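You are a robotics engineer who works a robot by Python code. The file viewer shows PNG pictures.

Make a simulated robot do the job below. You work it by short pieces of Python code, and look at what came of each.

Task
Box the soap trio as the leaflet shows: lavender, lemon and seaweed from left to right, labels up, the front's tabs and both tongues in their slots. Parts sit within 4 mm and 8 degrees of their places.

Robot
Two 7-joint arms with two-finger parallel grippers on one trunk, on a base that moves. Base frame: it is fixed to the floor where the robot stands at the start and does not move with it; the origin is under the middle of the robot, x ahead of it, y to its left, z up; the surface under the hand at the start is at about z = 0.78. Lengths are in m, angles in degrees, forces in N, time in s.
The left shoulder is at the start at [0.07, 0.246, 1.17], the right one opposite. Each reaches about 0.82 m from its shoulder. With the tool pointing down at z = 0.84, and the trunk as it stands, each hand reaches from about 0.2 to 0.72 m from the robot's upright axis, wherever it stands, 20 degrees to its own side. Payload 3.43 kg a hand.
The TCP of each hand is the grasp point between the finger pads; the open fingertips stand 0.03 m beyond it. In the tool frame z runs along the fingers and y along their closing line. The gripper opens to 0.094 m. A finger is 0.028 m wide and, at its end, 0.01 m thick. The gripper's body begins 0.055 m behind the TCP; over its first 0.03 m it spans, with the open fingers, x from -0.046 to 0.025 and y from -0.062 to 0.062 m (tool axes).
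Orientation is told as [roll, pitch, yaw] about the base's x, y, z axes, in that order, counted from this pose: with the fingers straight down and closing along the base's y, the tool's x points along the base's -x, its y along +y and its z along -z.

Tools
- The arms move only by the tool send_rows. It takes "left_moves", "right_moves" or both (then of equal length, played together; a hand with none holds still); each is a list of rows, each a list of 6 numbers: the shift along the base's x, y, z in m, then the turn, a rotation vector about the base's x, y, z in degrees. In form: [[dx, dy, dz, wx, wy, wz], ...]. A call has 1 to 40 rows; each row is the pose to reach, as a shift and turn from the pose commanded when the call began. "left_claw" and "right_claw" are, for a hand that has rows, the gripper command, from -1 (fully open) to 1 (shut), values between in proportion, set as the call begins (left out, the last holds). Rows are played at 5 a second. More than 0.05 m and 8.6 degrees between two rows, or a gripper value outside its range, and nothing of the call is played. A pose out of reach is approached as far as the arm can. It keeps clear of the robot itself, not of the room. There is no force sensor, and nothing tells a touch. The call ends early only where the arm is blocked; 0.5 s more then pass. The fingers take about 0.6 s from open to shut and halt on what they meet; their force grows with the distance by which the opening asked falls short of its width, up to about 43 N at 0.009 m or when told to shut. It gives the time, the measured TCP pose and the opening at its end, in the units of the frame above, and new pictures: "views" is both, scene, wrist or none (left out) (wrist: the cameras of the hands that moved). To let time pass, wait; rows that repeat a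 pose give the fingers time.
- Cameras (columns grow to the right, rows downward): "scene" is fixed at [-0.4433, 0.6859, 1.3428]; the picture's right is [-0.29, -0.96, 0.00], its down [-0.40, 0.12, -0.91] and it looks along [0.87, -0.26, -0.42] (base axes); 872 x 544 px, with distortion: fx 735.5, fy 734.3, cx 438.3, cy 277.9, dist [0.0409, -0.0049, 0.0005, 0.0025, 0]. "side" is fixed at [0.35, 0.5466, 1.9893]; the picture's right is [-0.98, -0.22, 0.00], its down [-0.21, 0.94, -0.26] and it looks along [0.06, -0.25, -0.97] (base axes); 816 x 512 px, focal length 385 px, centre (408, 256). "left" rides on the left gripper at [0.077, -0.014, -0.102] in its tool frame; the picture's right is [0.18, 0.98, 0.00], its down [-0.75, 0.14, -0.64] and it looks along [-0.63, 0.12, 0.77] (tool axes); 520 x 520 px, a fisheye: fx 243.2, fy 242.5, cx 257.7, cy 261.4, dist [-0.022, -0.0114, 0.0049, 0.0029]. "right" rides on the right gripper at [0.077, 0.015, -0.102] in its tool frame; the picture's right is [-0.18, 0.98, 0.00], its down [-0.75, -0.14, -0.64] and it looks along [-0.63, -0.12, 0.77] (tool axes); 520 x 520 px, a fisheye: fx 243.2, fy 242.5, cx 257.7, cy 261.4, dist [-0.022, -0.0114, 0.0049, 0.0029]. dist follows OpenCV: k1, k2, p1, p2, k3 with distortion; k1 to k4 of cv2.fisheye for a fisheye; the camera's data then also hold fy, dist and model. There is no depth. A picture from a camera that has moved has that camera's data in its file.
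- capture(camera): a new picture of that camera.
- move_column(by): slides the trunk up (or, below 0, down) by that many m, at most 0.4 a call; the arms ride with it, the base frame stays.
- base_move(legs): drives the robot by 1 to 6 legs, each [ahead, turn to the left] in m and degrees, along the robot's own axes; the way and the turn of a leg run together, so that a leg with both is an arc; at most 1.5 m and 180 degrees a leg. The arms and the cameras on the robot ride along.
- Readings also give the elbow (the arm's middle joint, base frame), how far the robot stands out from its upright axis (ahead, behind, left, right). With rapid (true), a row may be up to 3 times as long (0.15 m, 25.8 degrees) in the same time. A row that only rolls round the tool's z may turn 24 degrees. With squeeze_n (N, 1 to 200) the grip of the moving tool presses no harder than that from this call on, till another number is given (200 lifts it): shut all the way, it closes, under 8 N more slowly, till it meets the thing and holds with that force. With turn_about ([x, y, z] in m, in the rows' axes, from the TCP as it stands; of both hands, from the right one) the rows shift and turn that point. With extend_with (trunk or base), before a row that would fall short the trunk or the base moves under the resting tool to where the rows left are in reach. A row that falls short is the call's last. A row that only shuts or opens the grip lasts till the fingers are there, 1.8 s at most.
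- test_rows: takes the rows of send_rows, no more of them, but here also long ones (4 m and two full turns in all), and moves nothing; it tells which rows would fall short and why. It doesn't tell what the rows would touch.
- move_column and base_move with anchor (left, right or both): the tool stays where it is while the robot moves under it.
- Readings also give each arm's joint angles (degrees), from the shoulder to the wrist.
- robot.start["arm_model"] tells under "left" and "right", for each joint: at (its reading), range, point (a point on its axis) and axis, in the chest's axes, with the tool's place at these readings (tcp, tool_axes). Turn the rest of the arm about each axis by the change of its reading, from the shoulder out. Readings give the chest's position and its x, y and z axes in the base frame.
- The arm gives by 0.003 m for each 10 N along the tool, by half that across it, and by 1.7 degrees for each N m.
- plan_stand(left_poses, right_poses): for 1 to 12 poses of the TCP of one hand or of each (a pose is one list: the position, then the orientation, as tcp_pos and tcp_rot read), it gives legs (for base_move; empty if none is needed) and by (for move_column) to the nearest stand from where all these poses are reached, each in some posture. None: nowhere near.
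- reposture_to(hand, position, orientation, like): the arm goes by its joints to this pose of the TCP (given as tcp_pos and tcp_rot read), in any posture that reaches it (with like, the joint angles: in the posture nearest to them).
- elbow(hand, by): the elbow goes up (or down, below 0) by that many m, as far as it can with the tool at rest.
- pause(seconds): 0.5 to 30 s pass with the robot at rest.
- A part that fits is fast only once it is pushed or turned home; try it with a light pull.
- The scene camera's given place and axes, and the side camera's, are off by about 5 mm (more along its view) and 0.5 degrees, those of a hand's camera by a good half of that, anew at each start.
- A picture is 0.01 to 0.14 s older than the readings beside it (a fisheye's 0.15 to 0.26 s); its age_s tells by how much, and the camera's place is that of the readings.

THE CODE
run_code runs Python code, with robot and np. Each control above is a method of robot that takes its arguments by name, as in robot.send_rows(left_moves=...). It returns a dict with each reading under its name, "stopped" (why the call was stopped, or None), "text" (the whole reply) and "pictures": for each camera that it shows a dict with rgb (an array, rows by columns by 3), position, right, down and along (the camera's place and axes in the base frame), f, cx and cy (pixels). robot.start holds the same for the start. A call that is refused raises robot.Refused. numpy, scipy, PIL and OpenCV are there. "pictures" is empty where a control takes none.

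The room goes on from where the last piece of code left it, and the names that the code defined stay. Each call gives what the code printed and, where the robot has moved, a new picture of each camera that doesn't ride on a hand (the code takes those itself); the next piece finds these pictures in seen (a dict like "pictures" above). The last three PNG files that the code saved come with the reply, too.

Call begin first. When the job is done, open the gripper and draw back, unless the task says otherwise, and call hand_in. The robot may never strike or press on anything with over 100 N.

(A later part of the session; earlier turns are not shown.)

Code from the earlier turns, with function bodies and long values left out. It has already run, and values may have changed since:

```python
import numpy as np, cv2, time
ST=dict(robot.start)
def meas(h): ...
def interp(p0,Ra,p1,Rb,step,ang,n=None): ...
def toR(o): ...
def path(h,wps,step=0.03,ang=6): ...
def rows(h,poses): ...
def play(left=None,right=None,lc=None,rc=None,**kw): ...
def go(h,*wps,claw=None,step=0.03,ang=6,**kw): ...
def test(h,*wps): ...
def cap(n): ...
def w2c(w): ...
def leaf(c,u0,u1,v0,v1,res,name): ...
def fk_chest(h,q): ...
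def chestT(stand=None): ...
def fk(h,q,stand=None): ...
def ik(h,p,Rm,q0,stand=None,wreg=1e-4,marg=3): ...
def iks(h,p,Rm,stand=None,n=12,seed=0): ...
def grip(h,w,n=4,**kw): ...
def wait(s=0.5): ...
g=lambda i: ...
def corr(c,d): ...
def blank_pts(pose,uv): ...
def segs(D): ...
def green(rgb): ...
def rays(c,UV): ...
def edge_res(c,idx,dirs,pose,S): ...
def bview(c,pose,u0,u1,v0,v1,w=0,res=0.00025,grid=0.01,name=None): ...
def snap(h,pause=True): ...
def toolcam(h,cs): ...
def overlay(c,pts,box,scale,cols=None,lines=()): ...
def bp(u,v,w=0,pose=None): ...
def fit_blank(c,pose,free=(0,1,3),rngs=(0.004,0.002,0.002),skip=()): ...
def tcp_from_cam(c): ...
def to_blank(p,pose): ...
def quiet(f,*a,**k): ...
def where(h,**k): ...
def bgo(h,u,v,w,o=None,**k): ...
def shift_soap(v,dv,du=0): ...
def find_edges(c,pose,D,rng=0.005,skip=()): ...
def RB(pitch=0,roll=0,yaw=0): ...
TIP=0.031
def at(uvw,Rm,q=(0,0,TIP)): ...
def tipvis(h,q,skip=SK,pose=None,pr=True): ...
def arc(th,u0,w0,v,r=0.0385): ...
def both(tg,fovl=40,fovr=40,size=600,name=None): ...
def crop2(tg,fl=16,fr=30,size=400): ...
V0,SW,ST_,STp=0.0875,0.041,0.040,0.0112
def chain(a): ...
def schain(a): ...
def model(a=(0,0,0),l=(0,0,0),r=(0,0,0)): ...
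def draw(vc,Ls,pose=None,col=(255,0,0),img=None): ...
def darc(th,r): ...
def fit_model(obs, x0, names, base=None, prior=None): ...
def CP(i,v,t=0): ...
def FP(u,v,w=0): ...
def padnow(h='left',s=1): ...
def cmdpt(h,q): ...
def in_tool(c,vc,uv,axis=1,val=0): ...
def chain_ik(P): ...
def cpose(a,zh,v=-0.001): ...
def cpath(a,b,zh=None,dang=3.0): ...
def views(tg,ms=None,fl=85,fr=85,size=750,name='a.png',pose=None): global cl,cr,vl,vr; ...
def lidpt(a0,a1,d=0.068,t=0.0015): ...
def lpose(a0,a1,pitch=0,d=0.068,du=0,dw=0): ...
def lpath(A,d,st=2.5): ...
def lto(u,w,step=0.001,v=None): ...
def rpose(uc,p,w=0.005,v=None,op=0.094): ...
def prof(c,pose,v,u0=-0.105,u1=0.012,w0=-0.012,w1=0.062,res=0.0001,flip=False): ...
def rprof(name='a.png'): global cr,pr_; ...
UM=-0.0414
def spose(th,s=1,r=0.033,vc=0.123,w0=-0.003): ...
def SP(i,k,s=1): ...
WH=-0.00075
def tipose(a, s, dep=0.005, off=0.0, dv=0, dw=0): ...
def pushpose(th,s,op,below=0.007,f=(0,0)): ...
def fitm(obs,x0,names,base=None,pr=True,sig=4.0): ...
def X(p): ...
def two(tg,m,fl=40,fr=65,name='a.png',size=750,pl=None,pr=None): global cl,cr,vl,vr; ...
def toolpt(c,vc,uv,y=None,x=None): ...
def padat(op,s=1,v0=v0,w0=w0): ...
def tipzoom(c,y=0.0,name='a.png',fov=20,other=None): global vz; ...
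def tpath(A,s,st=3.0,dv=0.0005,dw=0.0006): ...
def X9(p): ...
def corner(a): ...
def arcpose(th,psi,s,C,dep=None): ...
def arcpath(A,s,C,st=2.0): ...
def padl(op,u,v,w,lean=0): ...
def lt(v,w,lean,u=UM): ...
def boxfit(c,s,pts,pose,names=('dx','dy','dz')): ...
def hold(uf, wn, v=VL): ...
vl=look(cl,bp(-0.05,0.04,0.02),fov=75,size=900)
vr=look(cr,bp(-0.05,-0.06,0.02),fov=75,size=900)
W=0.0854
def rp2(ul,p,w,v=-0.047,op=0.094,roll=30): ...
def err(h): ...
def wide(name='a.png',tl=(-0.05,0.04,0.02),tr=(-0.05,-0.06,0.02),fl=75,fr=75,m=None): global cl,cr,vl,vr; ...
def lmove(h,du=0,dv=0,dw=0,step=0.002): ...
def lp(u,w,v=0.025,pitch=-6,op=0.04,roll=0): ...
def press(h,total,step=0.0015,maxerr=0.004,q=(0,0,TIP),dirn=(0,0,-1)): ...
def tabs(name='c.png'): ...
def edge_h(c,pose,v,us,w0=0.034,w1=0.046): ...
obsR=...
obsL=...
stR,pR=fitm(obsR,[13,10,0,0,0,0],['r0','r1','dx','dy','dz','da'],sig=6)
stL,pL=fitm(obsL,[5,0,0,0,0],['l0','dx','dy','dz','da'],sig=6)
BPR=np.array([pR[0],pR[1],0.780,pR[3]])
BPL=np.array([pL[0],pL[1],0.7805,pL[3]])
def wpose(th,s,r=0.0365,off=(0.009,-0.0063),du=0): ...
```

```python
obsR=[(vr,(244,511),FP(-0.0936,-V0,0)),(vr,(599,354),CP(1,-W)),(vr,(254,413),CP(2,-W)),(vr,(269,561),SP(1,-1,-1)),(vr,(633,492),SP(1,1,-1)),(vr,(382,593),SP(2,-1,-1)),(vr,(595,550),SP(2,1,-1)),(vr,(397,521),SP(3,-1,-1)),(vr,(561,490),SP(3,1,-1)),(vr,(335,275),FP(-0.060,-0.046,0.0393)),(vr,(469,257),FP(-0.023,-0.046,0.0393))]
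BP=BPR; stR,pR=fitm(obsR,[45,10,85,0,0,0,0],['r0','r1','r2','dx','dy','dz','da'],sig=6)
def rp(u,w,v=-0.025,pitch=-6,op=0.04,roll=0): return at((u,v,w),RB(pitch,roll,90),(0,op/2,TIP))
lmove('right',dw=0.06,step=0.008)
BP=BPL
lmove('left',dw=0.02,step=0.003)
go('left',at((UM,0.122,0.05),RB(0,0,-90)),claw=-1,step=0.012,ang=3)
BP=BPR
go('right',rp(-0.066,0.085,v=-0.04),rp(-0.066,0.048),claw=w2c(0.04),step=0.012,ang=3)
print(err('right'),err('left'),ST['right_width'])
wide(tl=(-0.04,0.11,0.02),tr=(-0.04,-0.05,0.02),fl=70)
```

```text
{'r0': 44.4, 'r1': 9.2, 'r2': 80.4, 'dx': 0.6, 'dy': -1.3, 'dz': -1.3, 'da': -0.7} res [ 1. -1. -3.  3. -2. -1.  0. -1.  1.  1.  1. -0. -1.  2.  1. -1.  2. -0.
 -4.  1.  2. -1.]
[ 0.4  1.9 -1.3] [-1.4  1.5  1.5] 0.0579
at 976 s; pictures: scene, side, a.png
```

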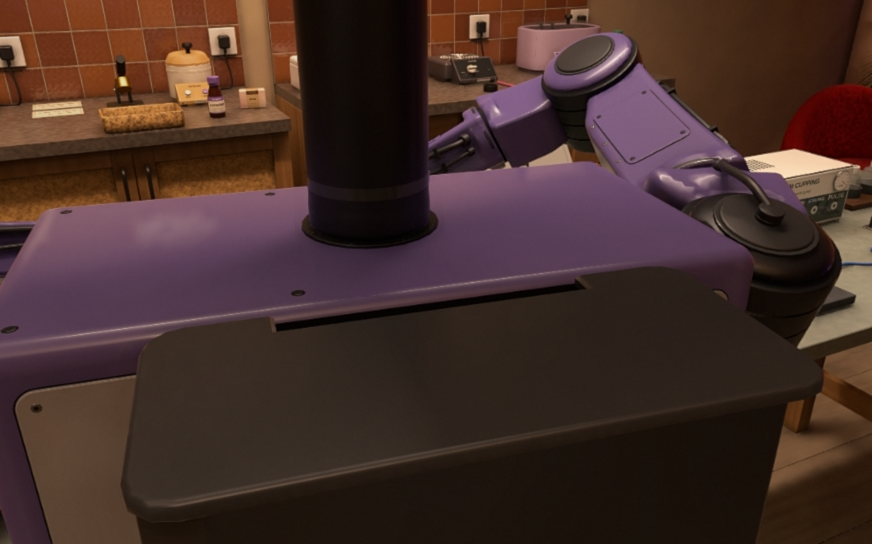

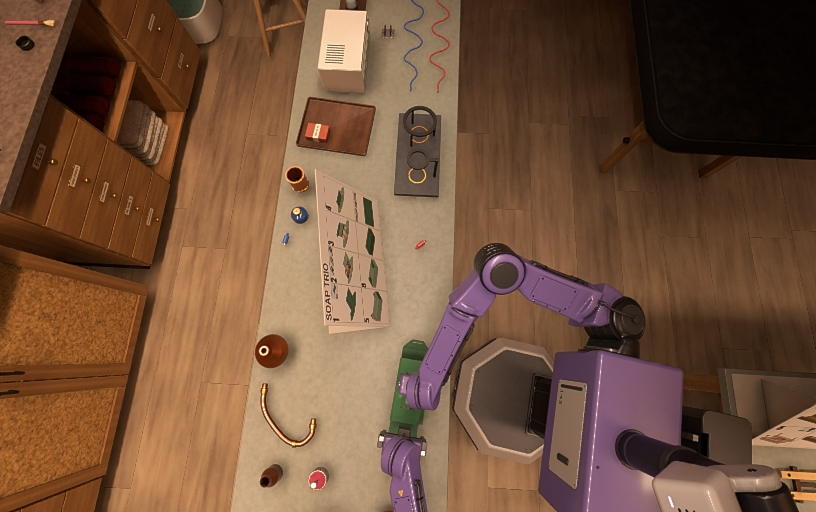

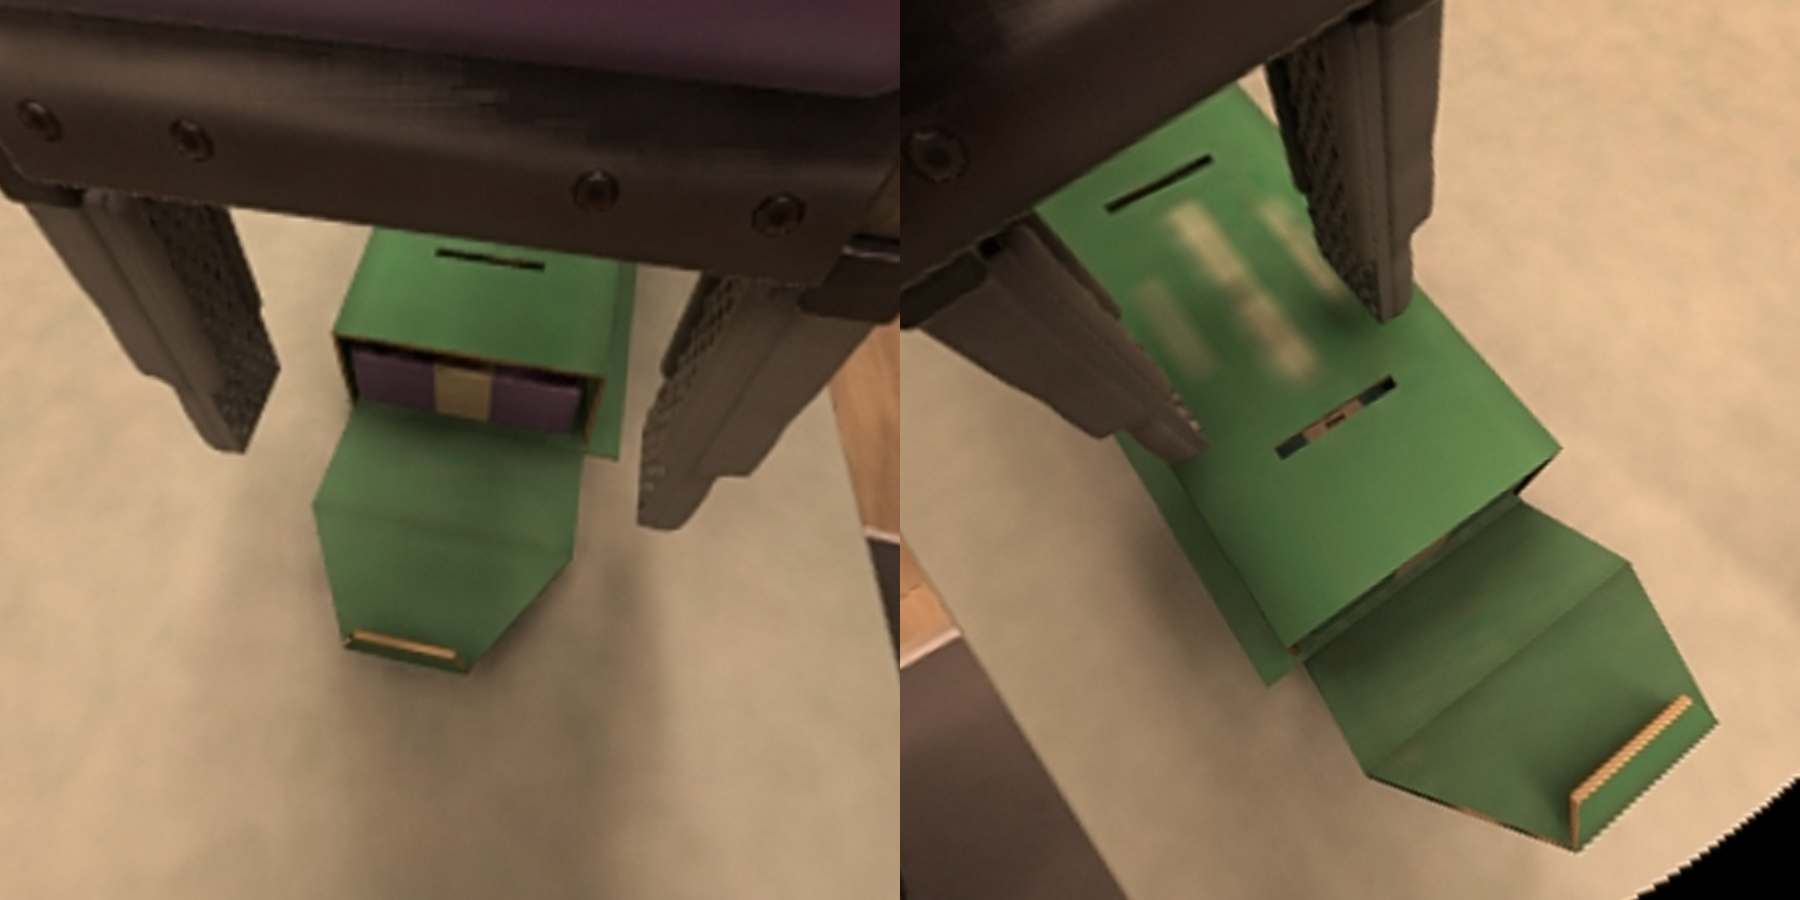

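```python
obsL=[(vl,(334,333),CP(1,W)),(vl,(604,378),CP(2,W)),(vl,(616,461),FP(-0.0936,V0,0)),(vl,(313,504),SP(1,1,1)),(vl,(573,558),SP(1,-1,1)),(vl,(342,648),SP(2,1,1)),(vl,(469,673),SP(2,-1,1)),(vl,(354,635),SP(3,1,1)),(vl,(453,654),SP(3,-1,1)),(vl,(437,253),FP(-0.023,0.046,0.0393)),(vl,(544,267),FP(-0.060,0.046,0.0393))]
BP=BPL; stL,pL=fitm(obsL,[5,0,85,0,0,0,0],['l0','l1','l2','dx','dy','dz','da'],sig=6)
obsR=[(vr,(369,686),FP(-0.0936,-V0,0)),(vr,(661,448),CP(1,-W)),(vr,(389,649),CP(2,-W)),(vr,(468,775),SP(1,-1,-1)),(vr,(730,562),SP(1,1,-1)),(vr,(677,853),SP(2,-1,-1)),(vr,(818,722),SP(2,1,-1)),(vr,(676,796),SP(3,-1,-1)),(vr,(789,699),SP(3,1,-1)),(vr,(379,453),FP(-0.060,-0.046,0.0393)),(vr,(494,380),FP(-0.023,-0.046,0.0393)),(vr,(207,210),FP(-0.060,0.046,0.0393)),(vr,(312,158),FP(-0.023,0.046,0.0393))]
BP=BPR; stR,pR=fitm(obsR,[45,10,85,0,0,0,0],['r0','r1','r2','dx','dy','dz','da'],sig=6)
print(pL,pR)
grip('right',0.04,n=4,squeeze_n=20); print(ST['right_width'])
go('right',rp(-0.064,0.043),step=0.003)
press('right',0.006,step=0.0015,q=(0,0.02,TIP),maxerr=0.002)
```

```text
{'l0': 10.4, 'l1': -3.6, 'l2': 90.1, 'dx': 0.1, 'dy': 0.6, 'dz': -0.4, 'da': -0.3} res [ 1.  1.  1.  0.  0. -2. -4.  2. -2. -1.  2. -1. -1.  0.  0. -1.  1.  1.
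 -3. -1.  4.  2.]
{'r0': 44.2, 'r1': 6.9, 'r2': 87.9, 'dx': 0.3, 'dy': -0.4, 'dz': -1.1, 'da': -0.4} res [ 0. -0. -1.  3. -1. -2.  1. -2.  3.  0.  1. -2. -0.  2.  1.  1. -0. -2.
 -5.  3.  1. -2. -2.  2.  3. -1.]
[0.36406744 0.6431092  0.78008454 0.05823852] [0.36325372 0.63917136 0.77887365 0.04712051]
0.0397
cmd [-64.  -25.   41.5] meas [-62.6 -24.3  41.5]
cmd [-64. -25.  40.] meas [-62.5 -24.3  41.1]
cmd [-64.  -25.   38.5] meas [-64.  -23.   40.2]
cmd [-64. -25.  37.] meas [-64.  -22.9  40. ]
contact
at 980 s; pictures: scene, side
```

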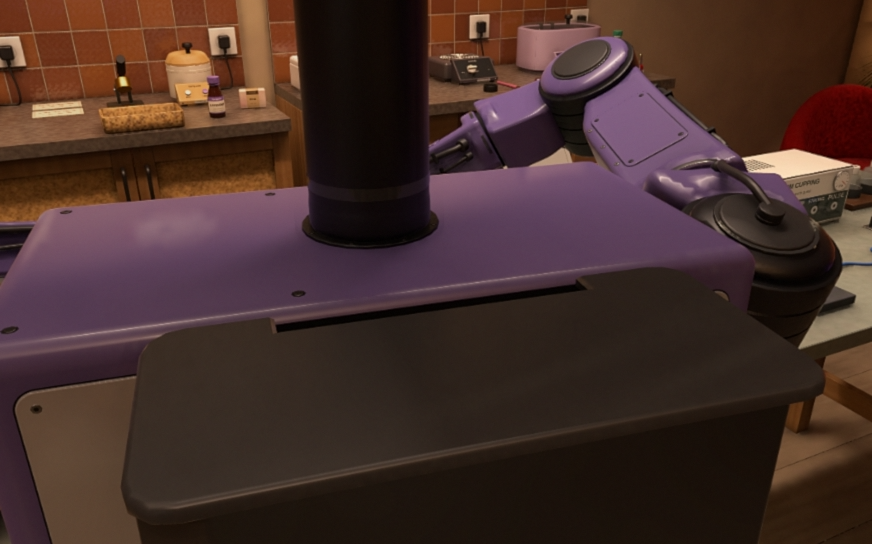

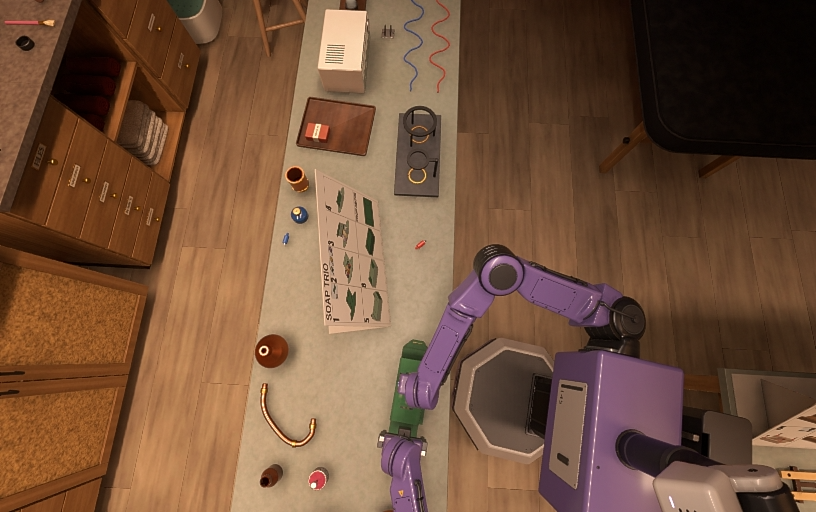

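```python
BPL=np.array([pL[0],pL[1],0.7803,pL[3]]); BPR=np.array([pR[0],pR[1],0.7795,np.radians(2.8)]); BP=BPL
go('left',wpose(10.4,1,off=(0.009,0.012),du=0.001),step=0.008)
go('left',wpose(10.4,1,off=(0.008,-0.006),du=0.001),step=0.004)
print(err('left'),err('right'), np.round(to_blank(meas('left')[0]+meas('left')[1]@np.array([0,0,TIP]),BP)*1000,1))
wide(tl=(-0.04,0.11,0.01),tr=(-0.04,0.05,0.02),fl=70)
```

```text
[-1.6  2.3  3.7] [-0.2  2.4  2.9] [-41.9 133.8   3.5]
at 983 s; pictures: scene, side, a.png
```

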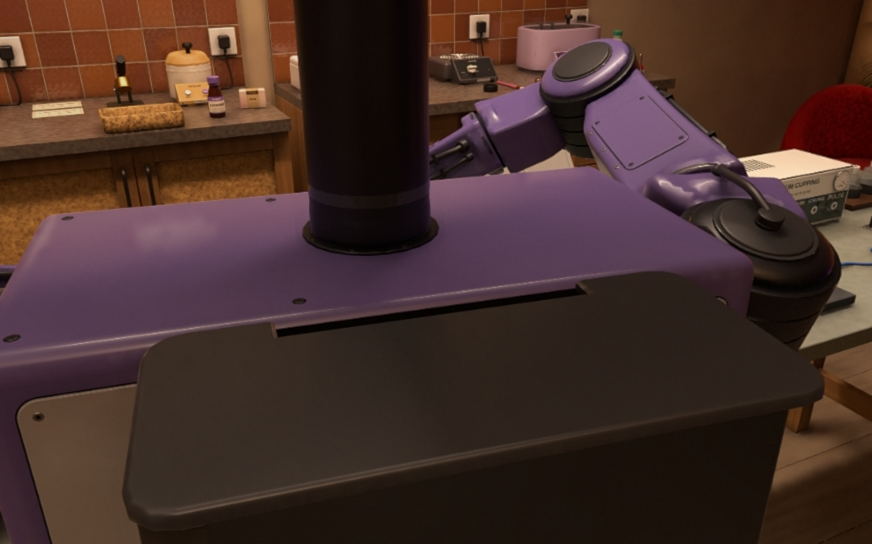

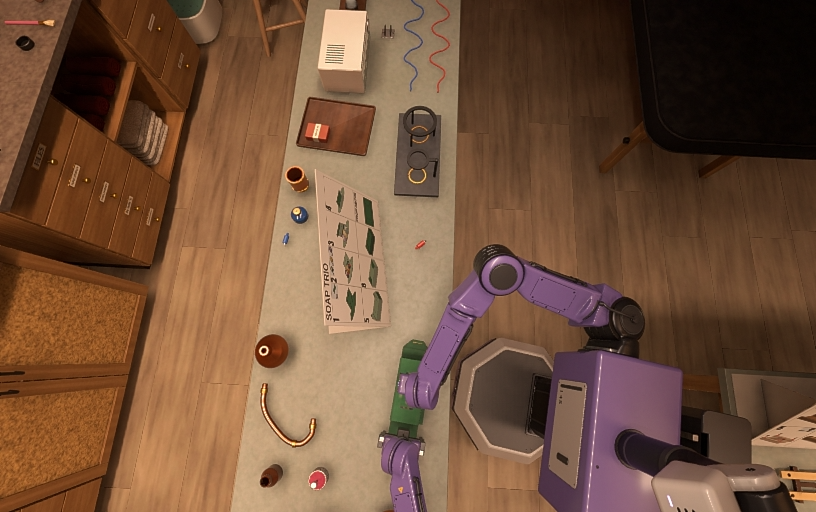

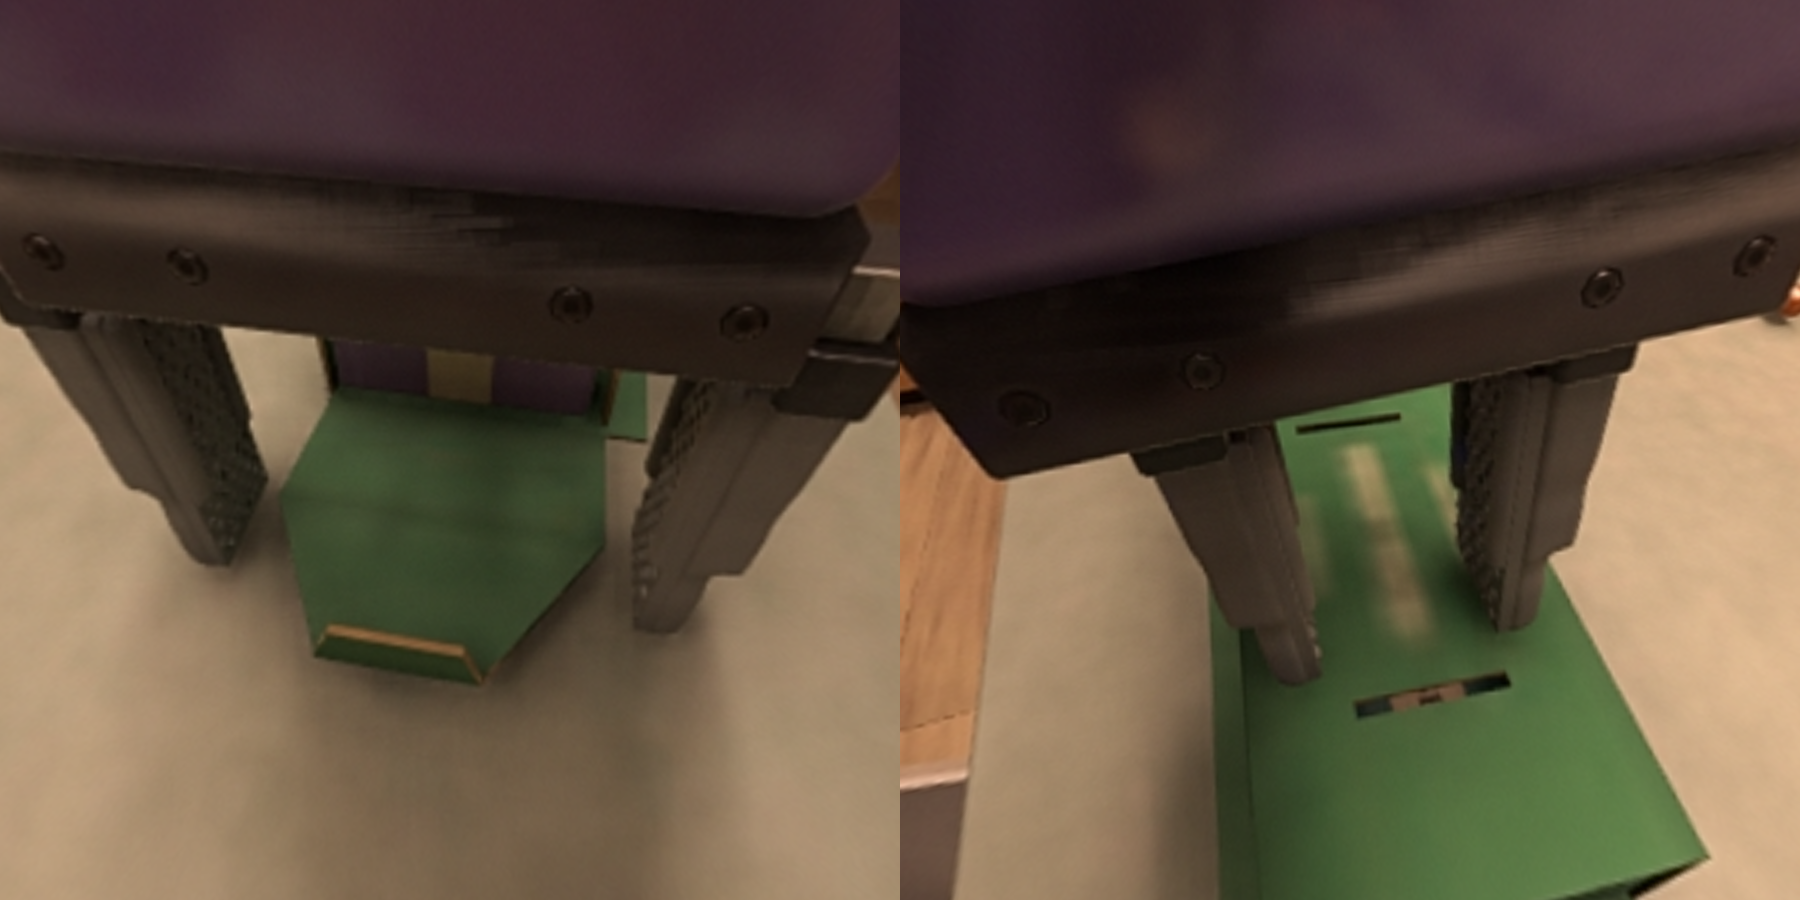

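```python
offL=(0.007,-0.009)
go('left',wpose(10.4,1,off=offL,du=0.0012),step=0.0015)
print(err('left'),np.round(to_blank(meas('left')[0]+meas('left')[1]@np.array([0,0,TIP]),BP)*1000,1))
grip('left',0.070,n=8,squeeze_n=6)
print(ST['left_width'],err('left'))
play(left=[wpose(t,1,du=0.0012,off=(0.007,-0.0075)) for t in np.arange(12.5,45.1,2.5)])
print(ST['left_width'],err('left'),err('right'))
wide(tl=(-0.04,0.11,0.02),tr=(-0.04,-0.02,0.02),fl=70)
```

```text
[-1.4  1.6  1.2] [-41.5 132.   -2. ]
0.0812 [-1.3  2.   1.2]
0.0813 [-1.2  2.   1.3] [-0.2  2.5  2.9]
at 990 s; pictures: scene, side, a.png
```

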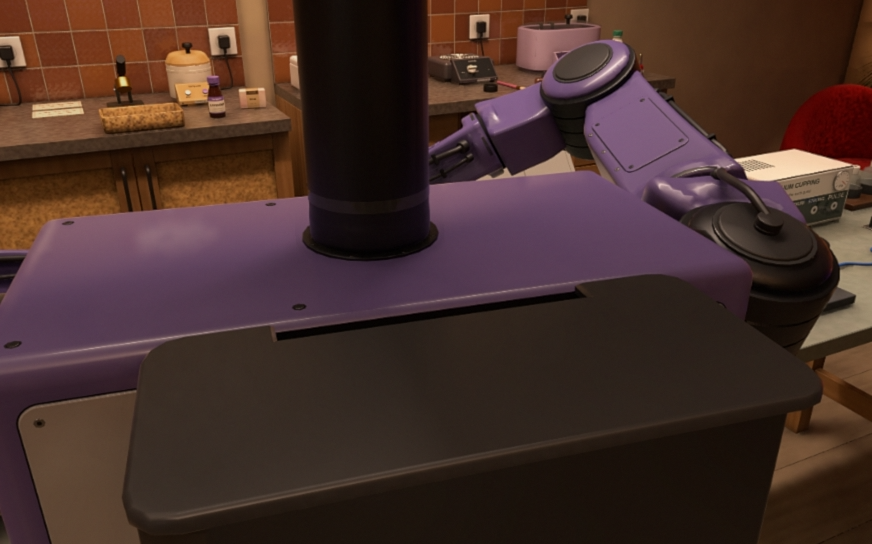

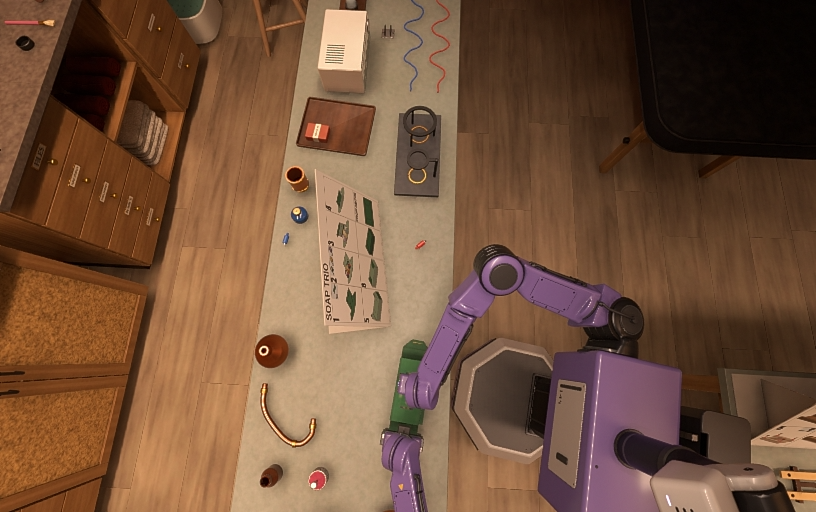

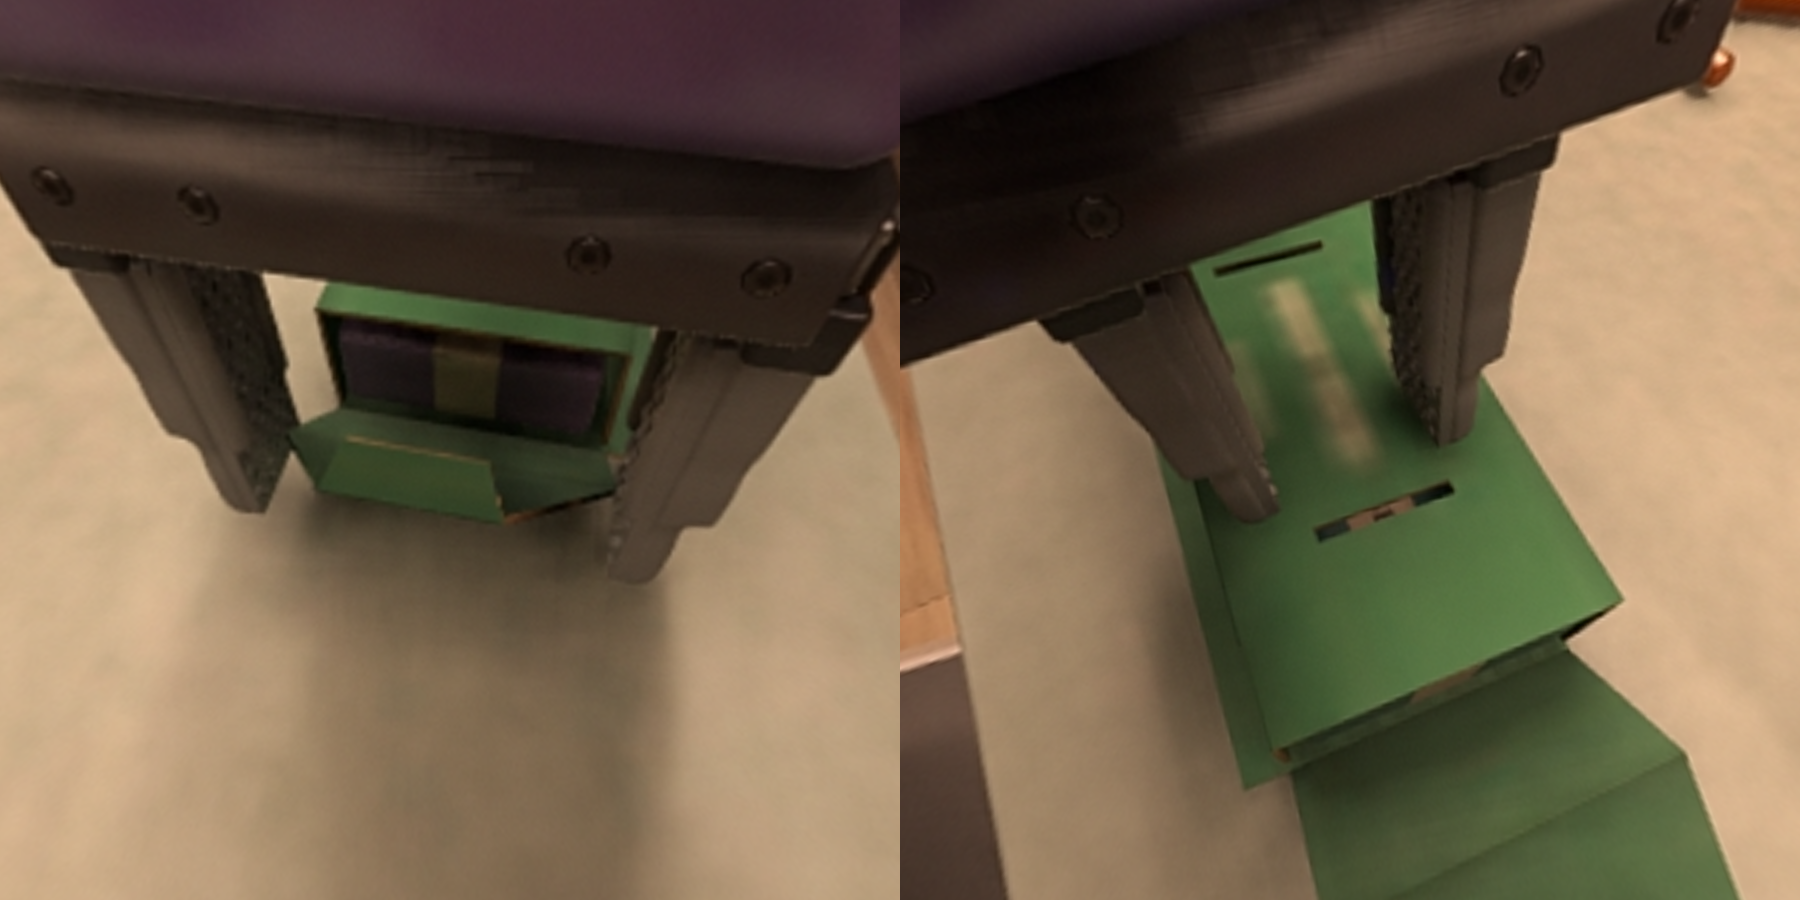

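```python
play(left=[wpose(t,1,du=0.0012,off=(0.007,-0.0075)) for t in np.arange(47.5,80.1,2.5)])
print(ST['left_width'],err('left'),err('right'))
wide(tl=(-0.04,0.10,0.03),tr=(-0.04,-0.02,0.02),fl=70,name='b.png')
grip('left',0.094,n=5,squeeze_n=20)
wait(1)
wide(tl=(-0.04,0.10,0.03),tr=(-0.04,-0.02,0.02),fl=70)
```

```text
0.0813 [-2.4  1.3  2.4] [-0.2  2.5  2.9]
at 998 s; pictures: scene, side, b.png, a.png
```

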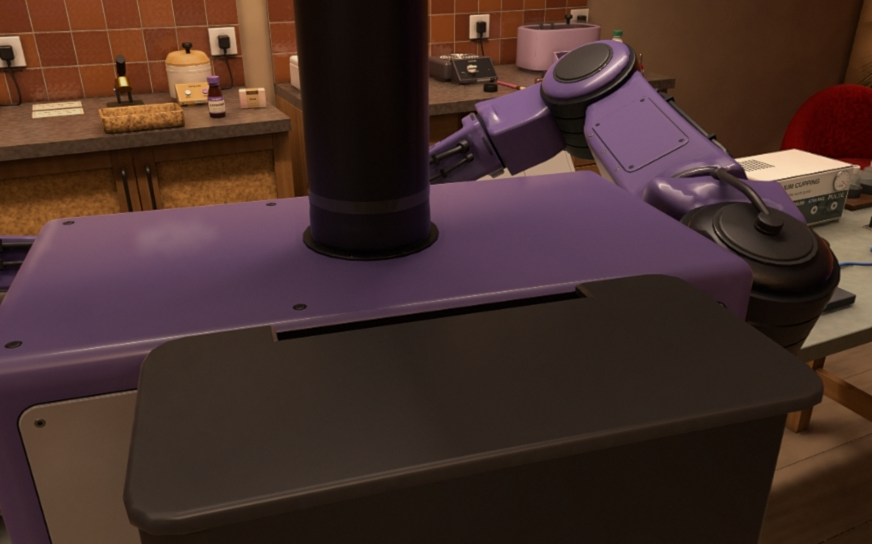

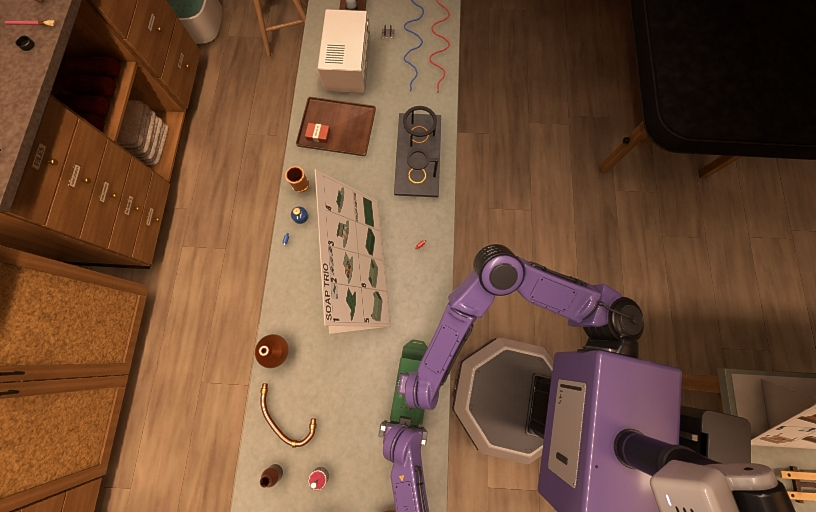

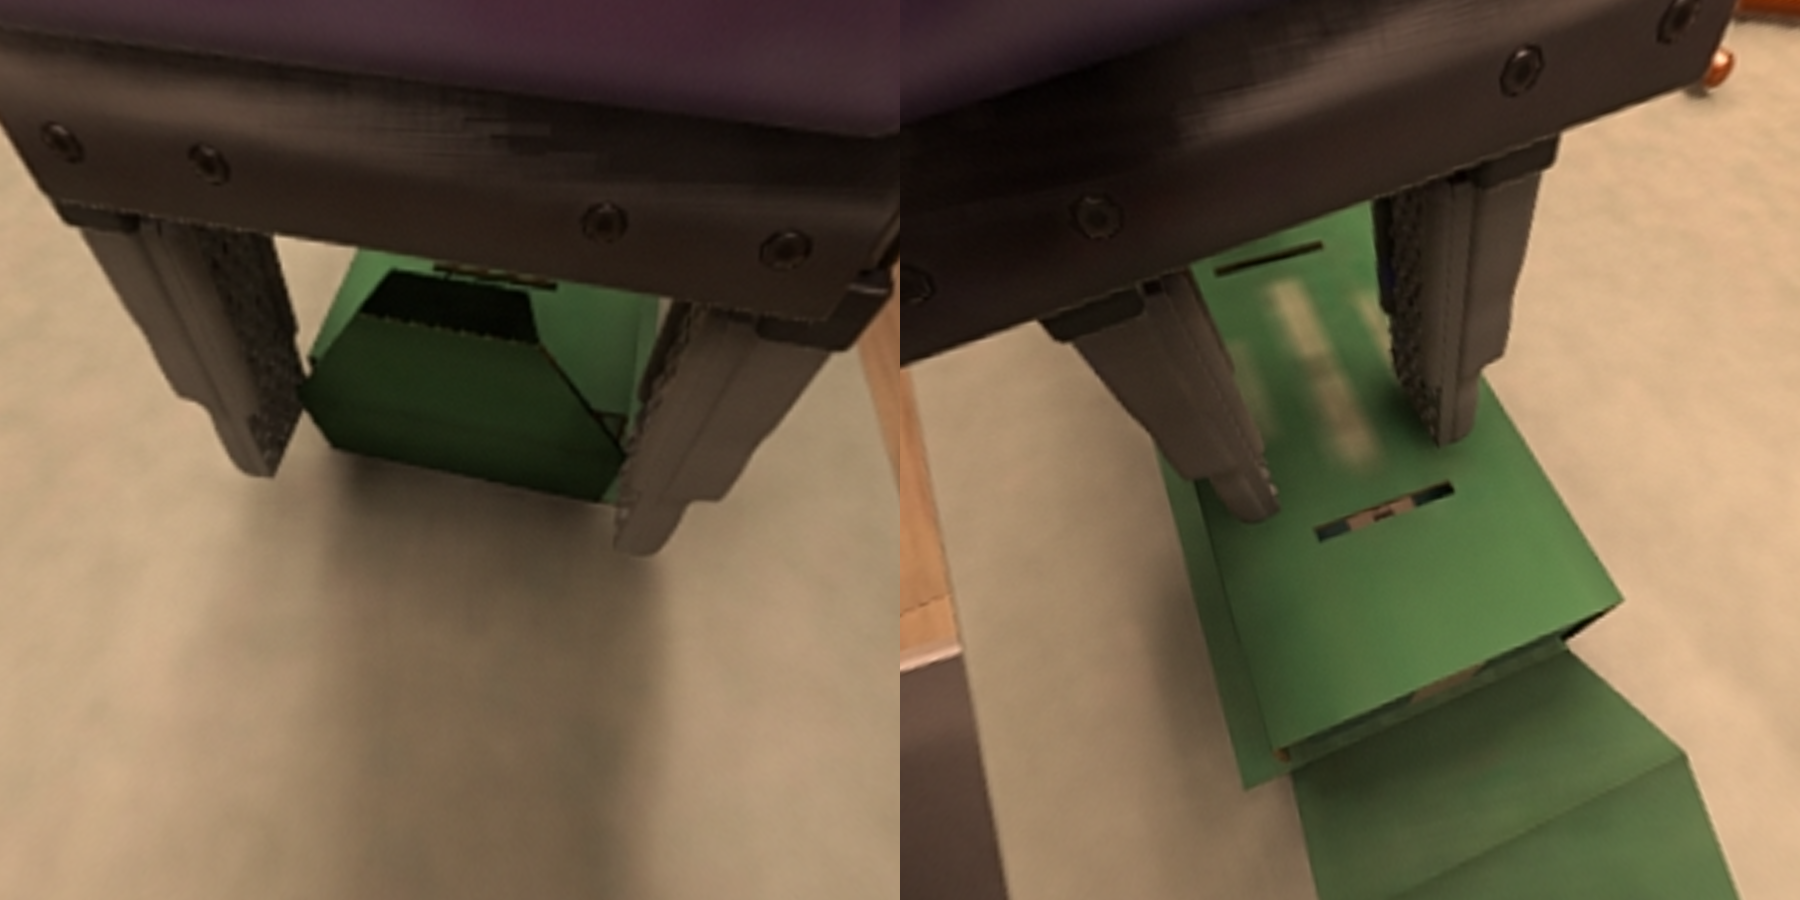

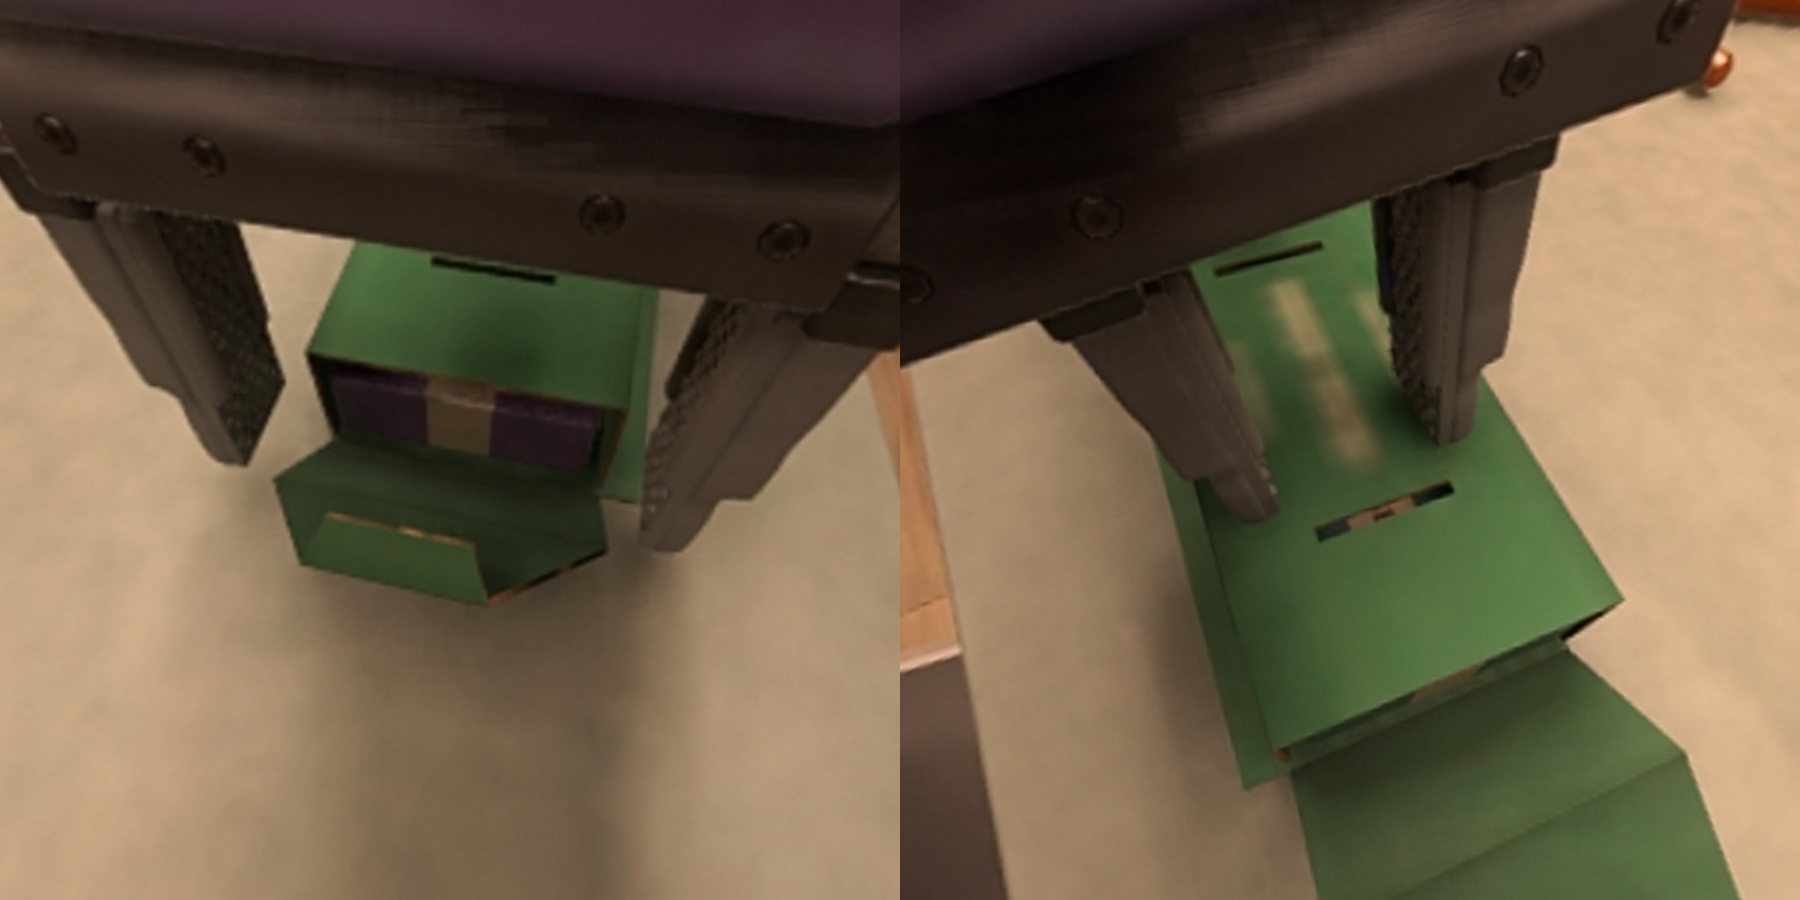

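```python
obsL=[(vl,(307,353),CP(1,W)),(vl,(627,409),CP(2,W)),(vl,(275,481),SP(1,1,1)),(vl,(607,551),SP(1,-1,1)),(vl,(300,564),SP(2,1,1)),(vl,(486,605),SP(2,-1,1)),(vl,(328,514),SP(3,1,1)),(vl,(475,544),SP(3,-1,1)),(vl,(431,261),FP(-0.023,0.046,0.0393)),(vl,(555,281),FP(-0.060,0.046,0.0393)),(vl,(333,442),SP(0,1,1)),(vl,(597,497),SP(0,-1,1))]
BP=BPL; stL,pL=fitm(obsL,[45,0,85,0,0,0,0],['l0','l1','l2','dx','dy','dz','da'],sig=6)
BP=BPR
def rh(u,v,w,roll=20,pitch=-6,op=0.04): return at((u,v,w),RB(pitch,roll,90),(0.0135,op/2,TIP))
lmove('right',dw=0.012,step=0.003)
go('right',rh(-0.065,-0.057,0.048),step=0.006,ang=4)
go('right',rh(-0.065,-0.057,0.042),step=0.003)
press('right',0.007,step=0.0015,q=(0.0135,0.02,TIP),maxerr=0.002)
BP=BPL
lmove('left',dw=0.06,step=0.01)
OPT=0.034
def opose(vv,w,s=1,op=None,roll=0,du=0):
    op=OPT if op is None else op
    return at((UM+du,s*vv,w),RB(0,s*roll,0),(0,s*op/2,TIP))
print(test('left',opose(0.158,0.095),opose(0.158,0.045),opose(0.087,0.07),opose(0.06,0.04)))
```

```text
{'l0': 43.2, 'l1': 2.0, 'l2': 82.5, 'dx': 1.5, 'dy': -0.6, 'dz': -0.8, 'da': 0.0} res [ 3.  0.  0.  1. -3.  0. -1. -1.  2.  1.  1.  0. -0. -1. -1. -0. -2. -0.
  5.  0. -3.  0. -1. -2.]
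cmd [-65.  -57.   40.5] meas [-63.3 -56.1  41.6]
cmd [-65. -57.  39.] meas [-62.8 -57.   41.5]
contact
every row is in reach
at 1004 s; pictures: scene, side
```

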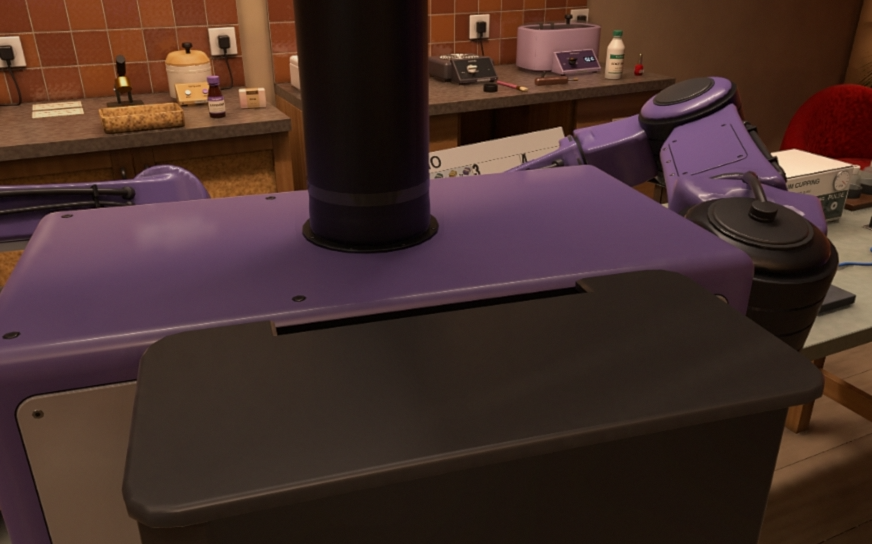

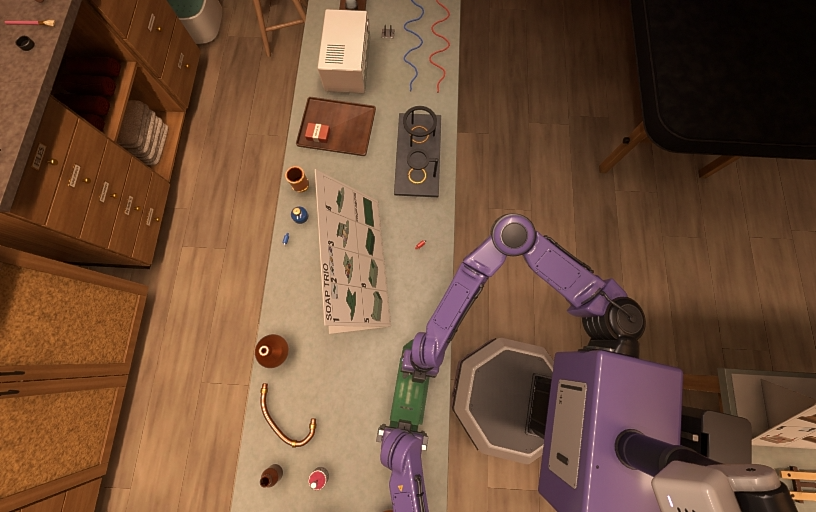

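```python
BPL=np.array([(pL[0]+BPL[0])/2,(pL[1]+BPL[1])/2,0.780,np.radians(3.2)]); BP=BPL
go('left',opose(0.155,0.095),claw=w2c(OPT),step=0.015,ang=8)
print(err('left'),ST['left_width'],ST['left_joint angles'])
go('left',opose(0.155,0.075),step=0.006)
wide(tl=(-0.04,0.11,0.04),tr=(-0.04,0.05,0.04),fl=75,fr=50)
print(err('left'),err('right'))
```

```text
[0.7 0.7 0.7] 0.038 [108.5, 45.5, 64.6, 111.4, -56.1, -88.4, 91.2]
[-2.   0.5  1.3] [1.9 0.5 2.4]
at 1009 s; pictures: scene, side, a.png
```

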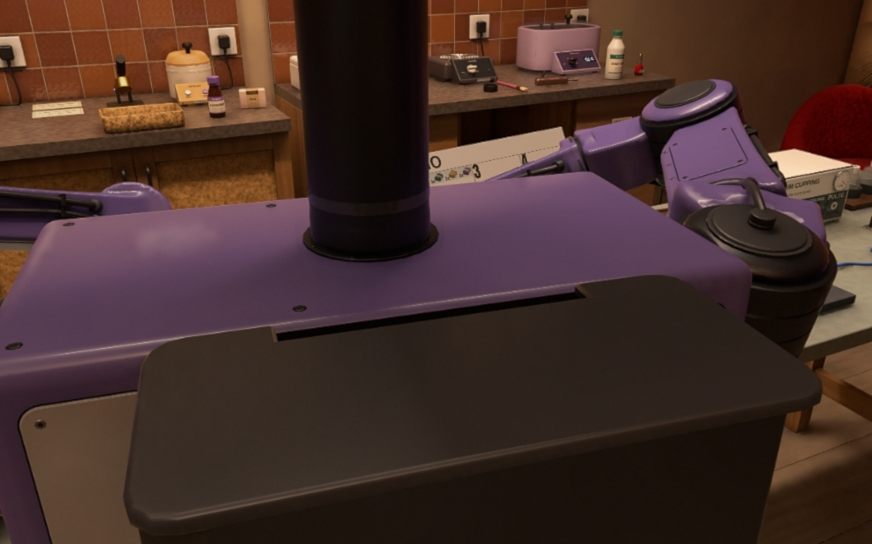

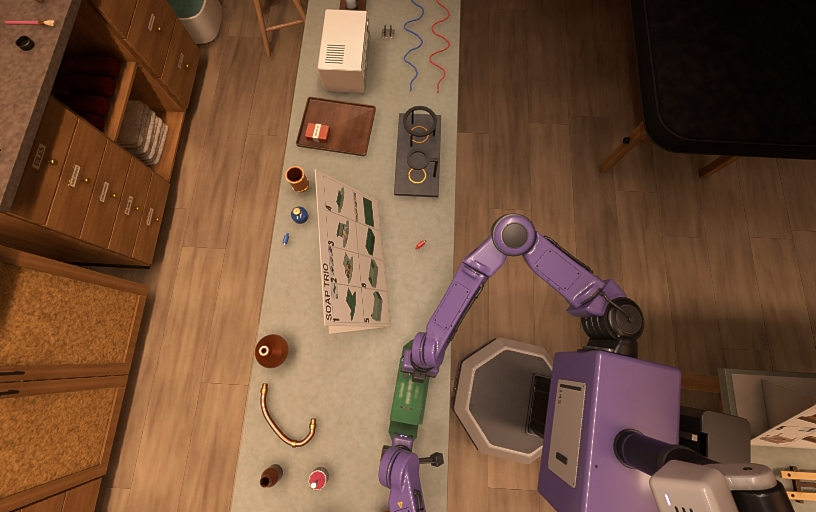

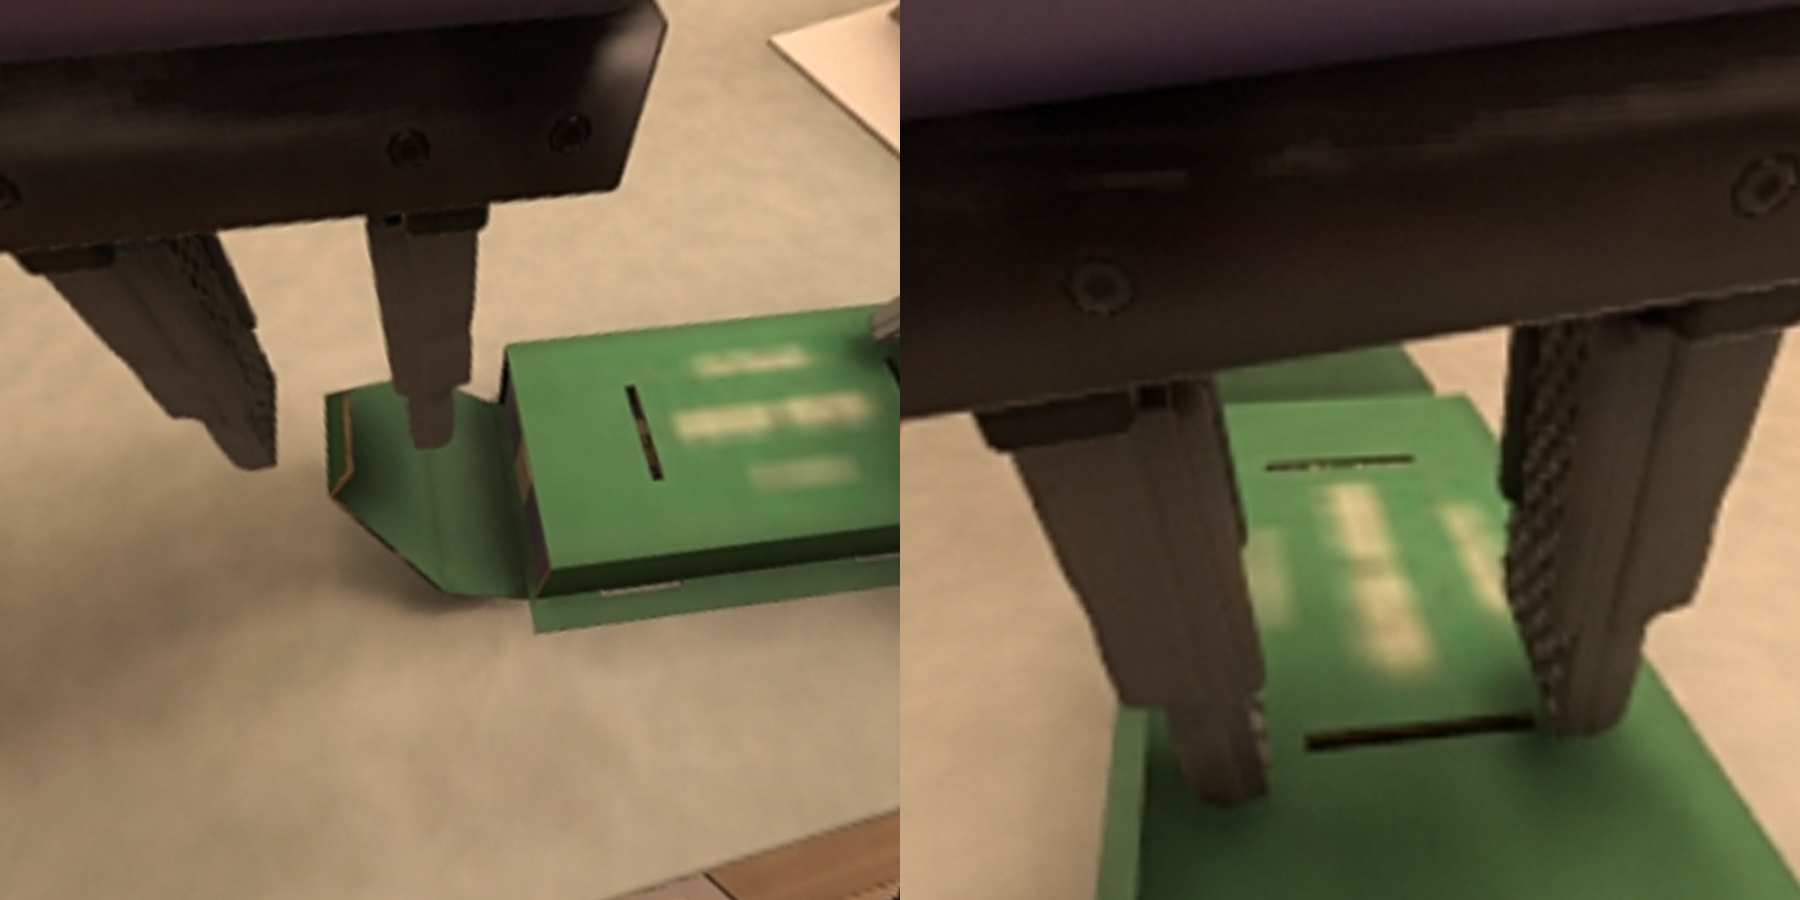

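```python
obsL=[(vl,(505,345),CP(1,W)),(vl,(549,568),CP(2,W)),(vl,(535,634),FP(-0.0936,V0,0)),(vl,(446,595),SP(1,-1,1)),(vl,(325,396),SP(2,1,1)),(vl,(331,496),SP(2,-1,1)),(vl,(345,393),SP(3,1,1)),(vl,(351,471),SP(3,-1,1)),(vl,(629,386),FP(-0.023,0.046,0.0393)),(vl,(659,480),FP(-0.060,0.046,0.0393)),(vl,(601,593),FP(-0.083,0.062,0)),(vl,(682,584),FP(-0.083,0.033,0))]
BP=BPL; stL,pL=fitm(obsL,[45,0,85,0,0,0,0],['l0','l1','l2','dx','dy','dz','da'],sig=6)
print(ST['left_width'], np.round(schain((stL['l0'],stL['l1'],stL['l2']))*1000,1))
```

```text
{'l0': 44.1, 'l1': -0.4, 'l2': 87.8, 'dx': -0.9, 'dy': 0.4, 'dz': 1.3, 'da': 0.1} res [-1.  1.  2.  1.  0. -1. -1. -3. -0.  0. -1.  3.  1. -3.  0. -0.  0. -1.
  2.  4. -1. -0. -2. -2.]
0.0339 [[ 87.5   0. ]
 [116.9  28.5]
 [145.8  56.2]
 [138.4  64.6]]
at 1009 s; pictures: none, as the robot has not moved
```

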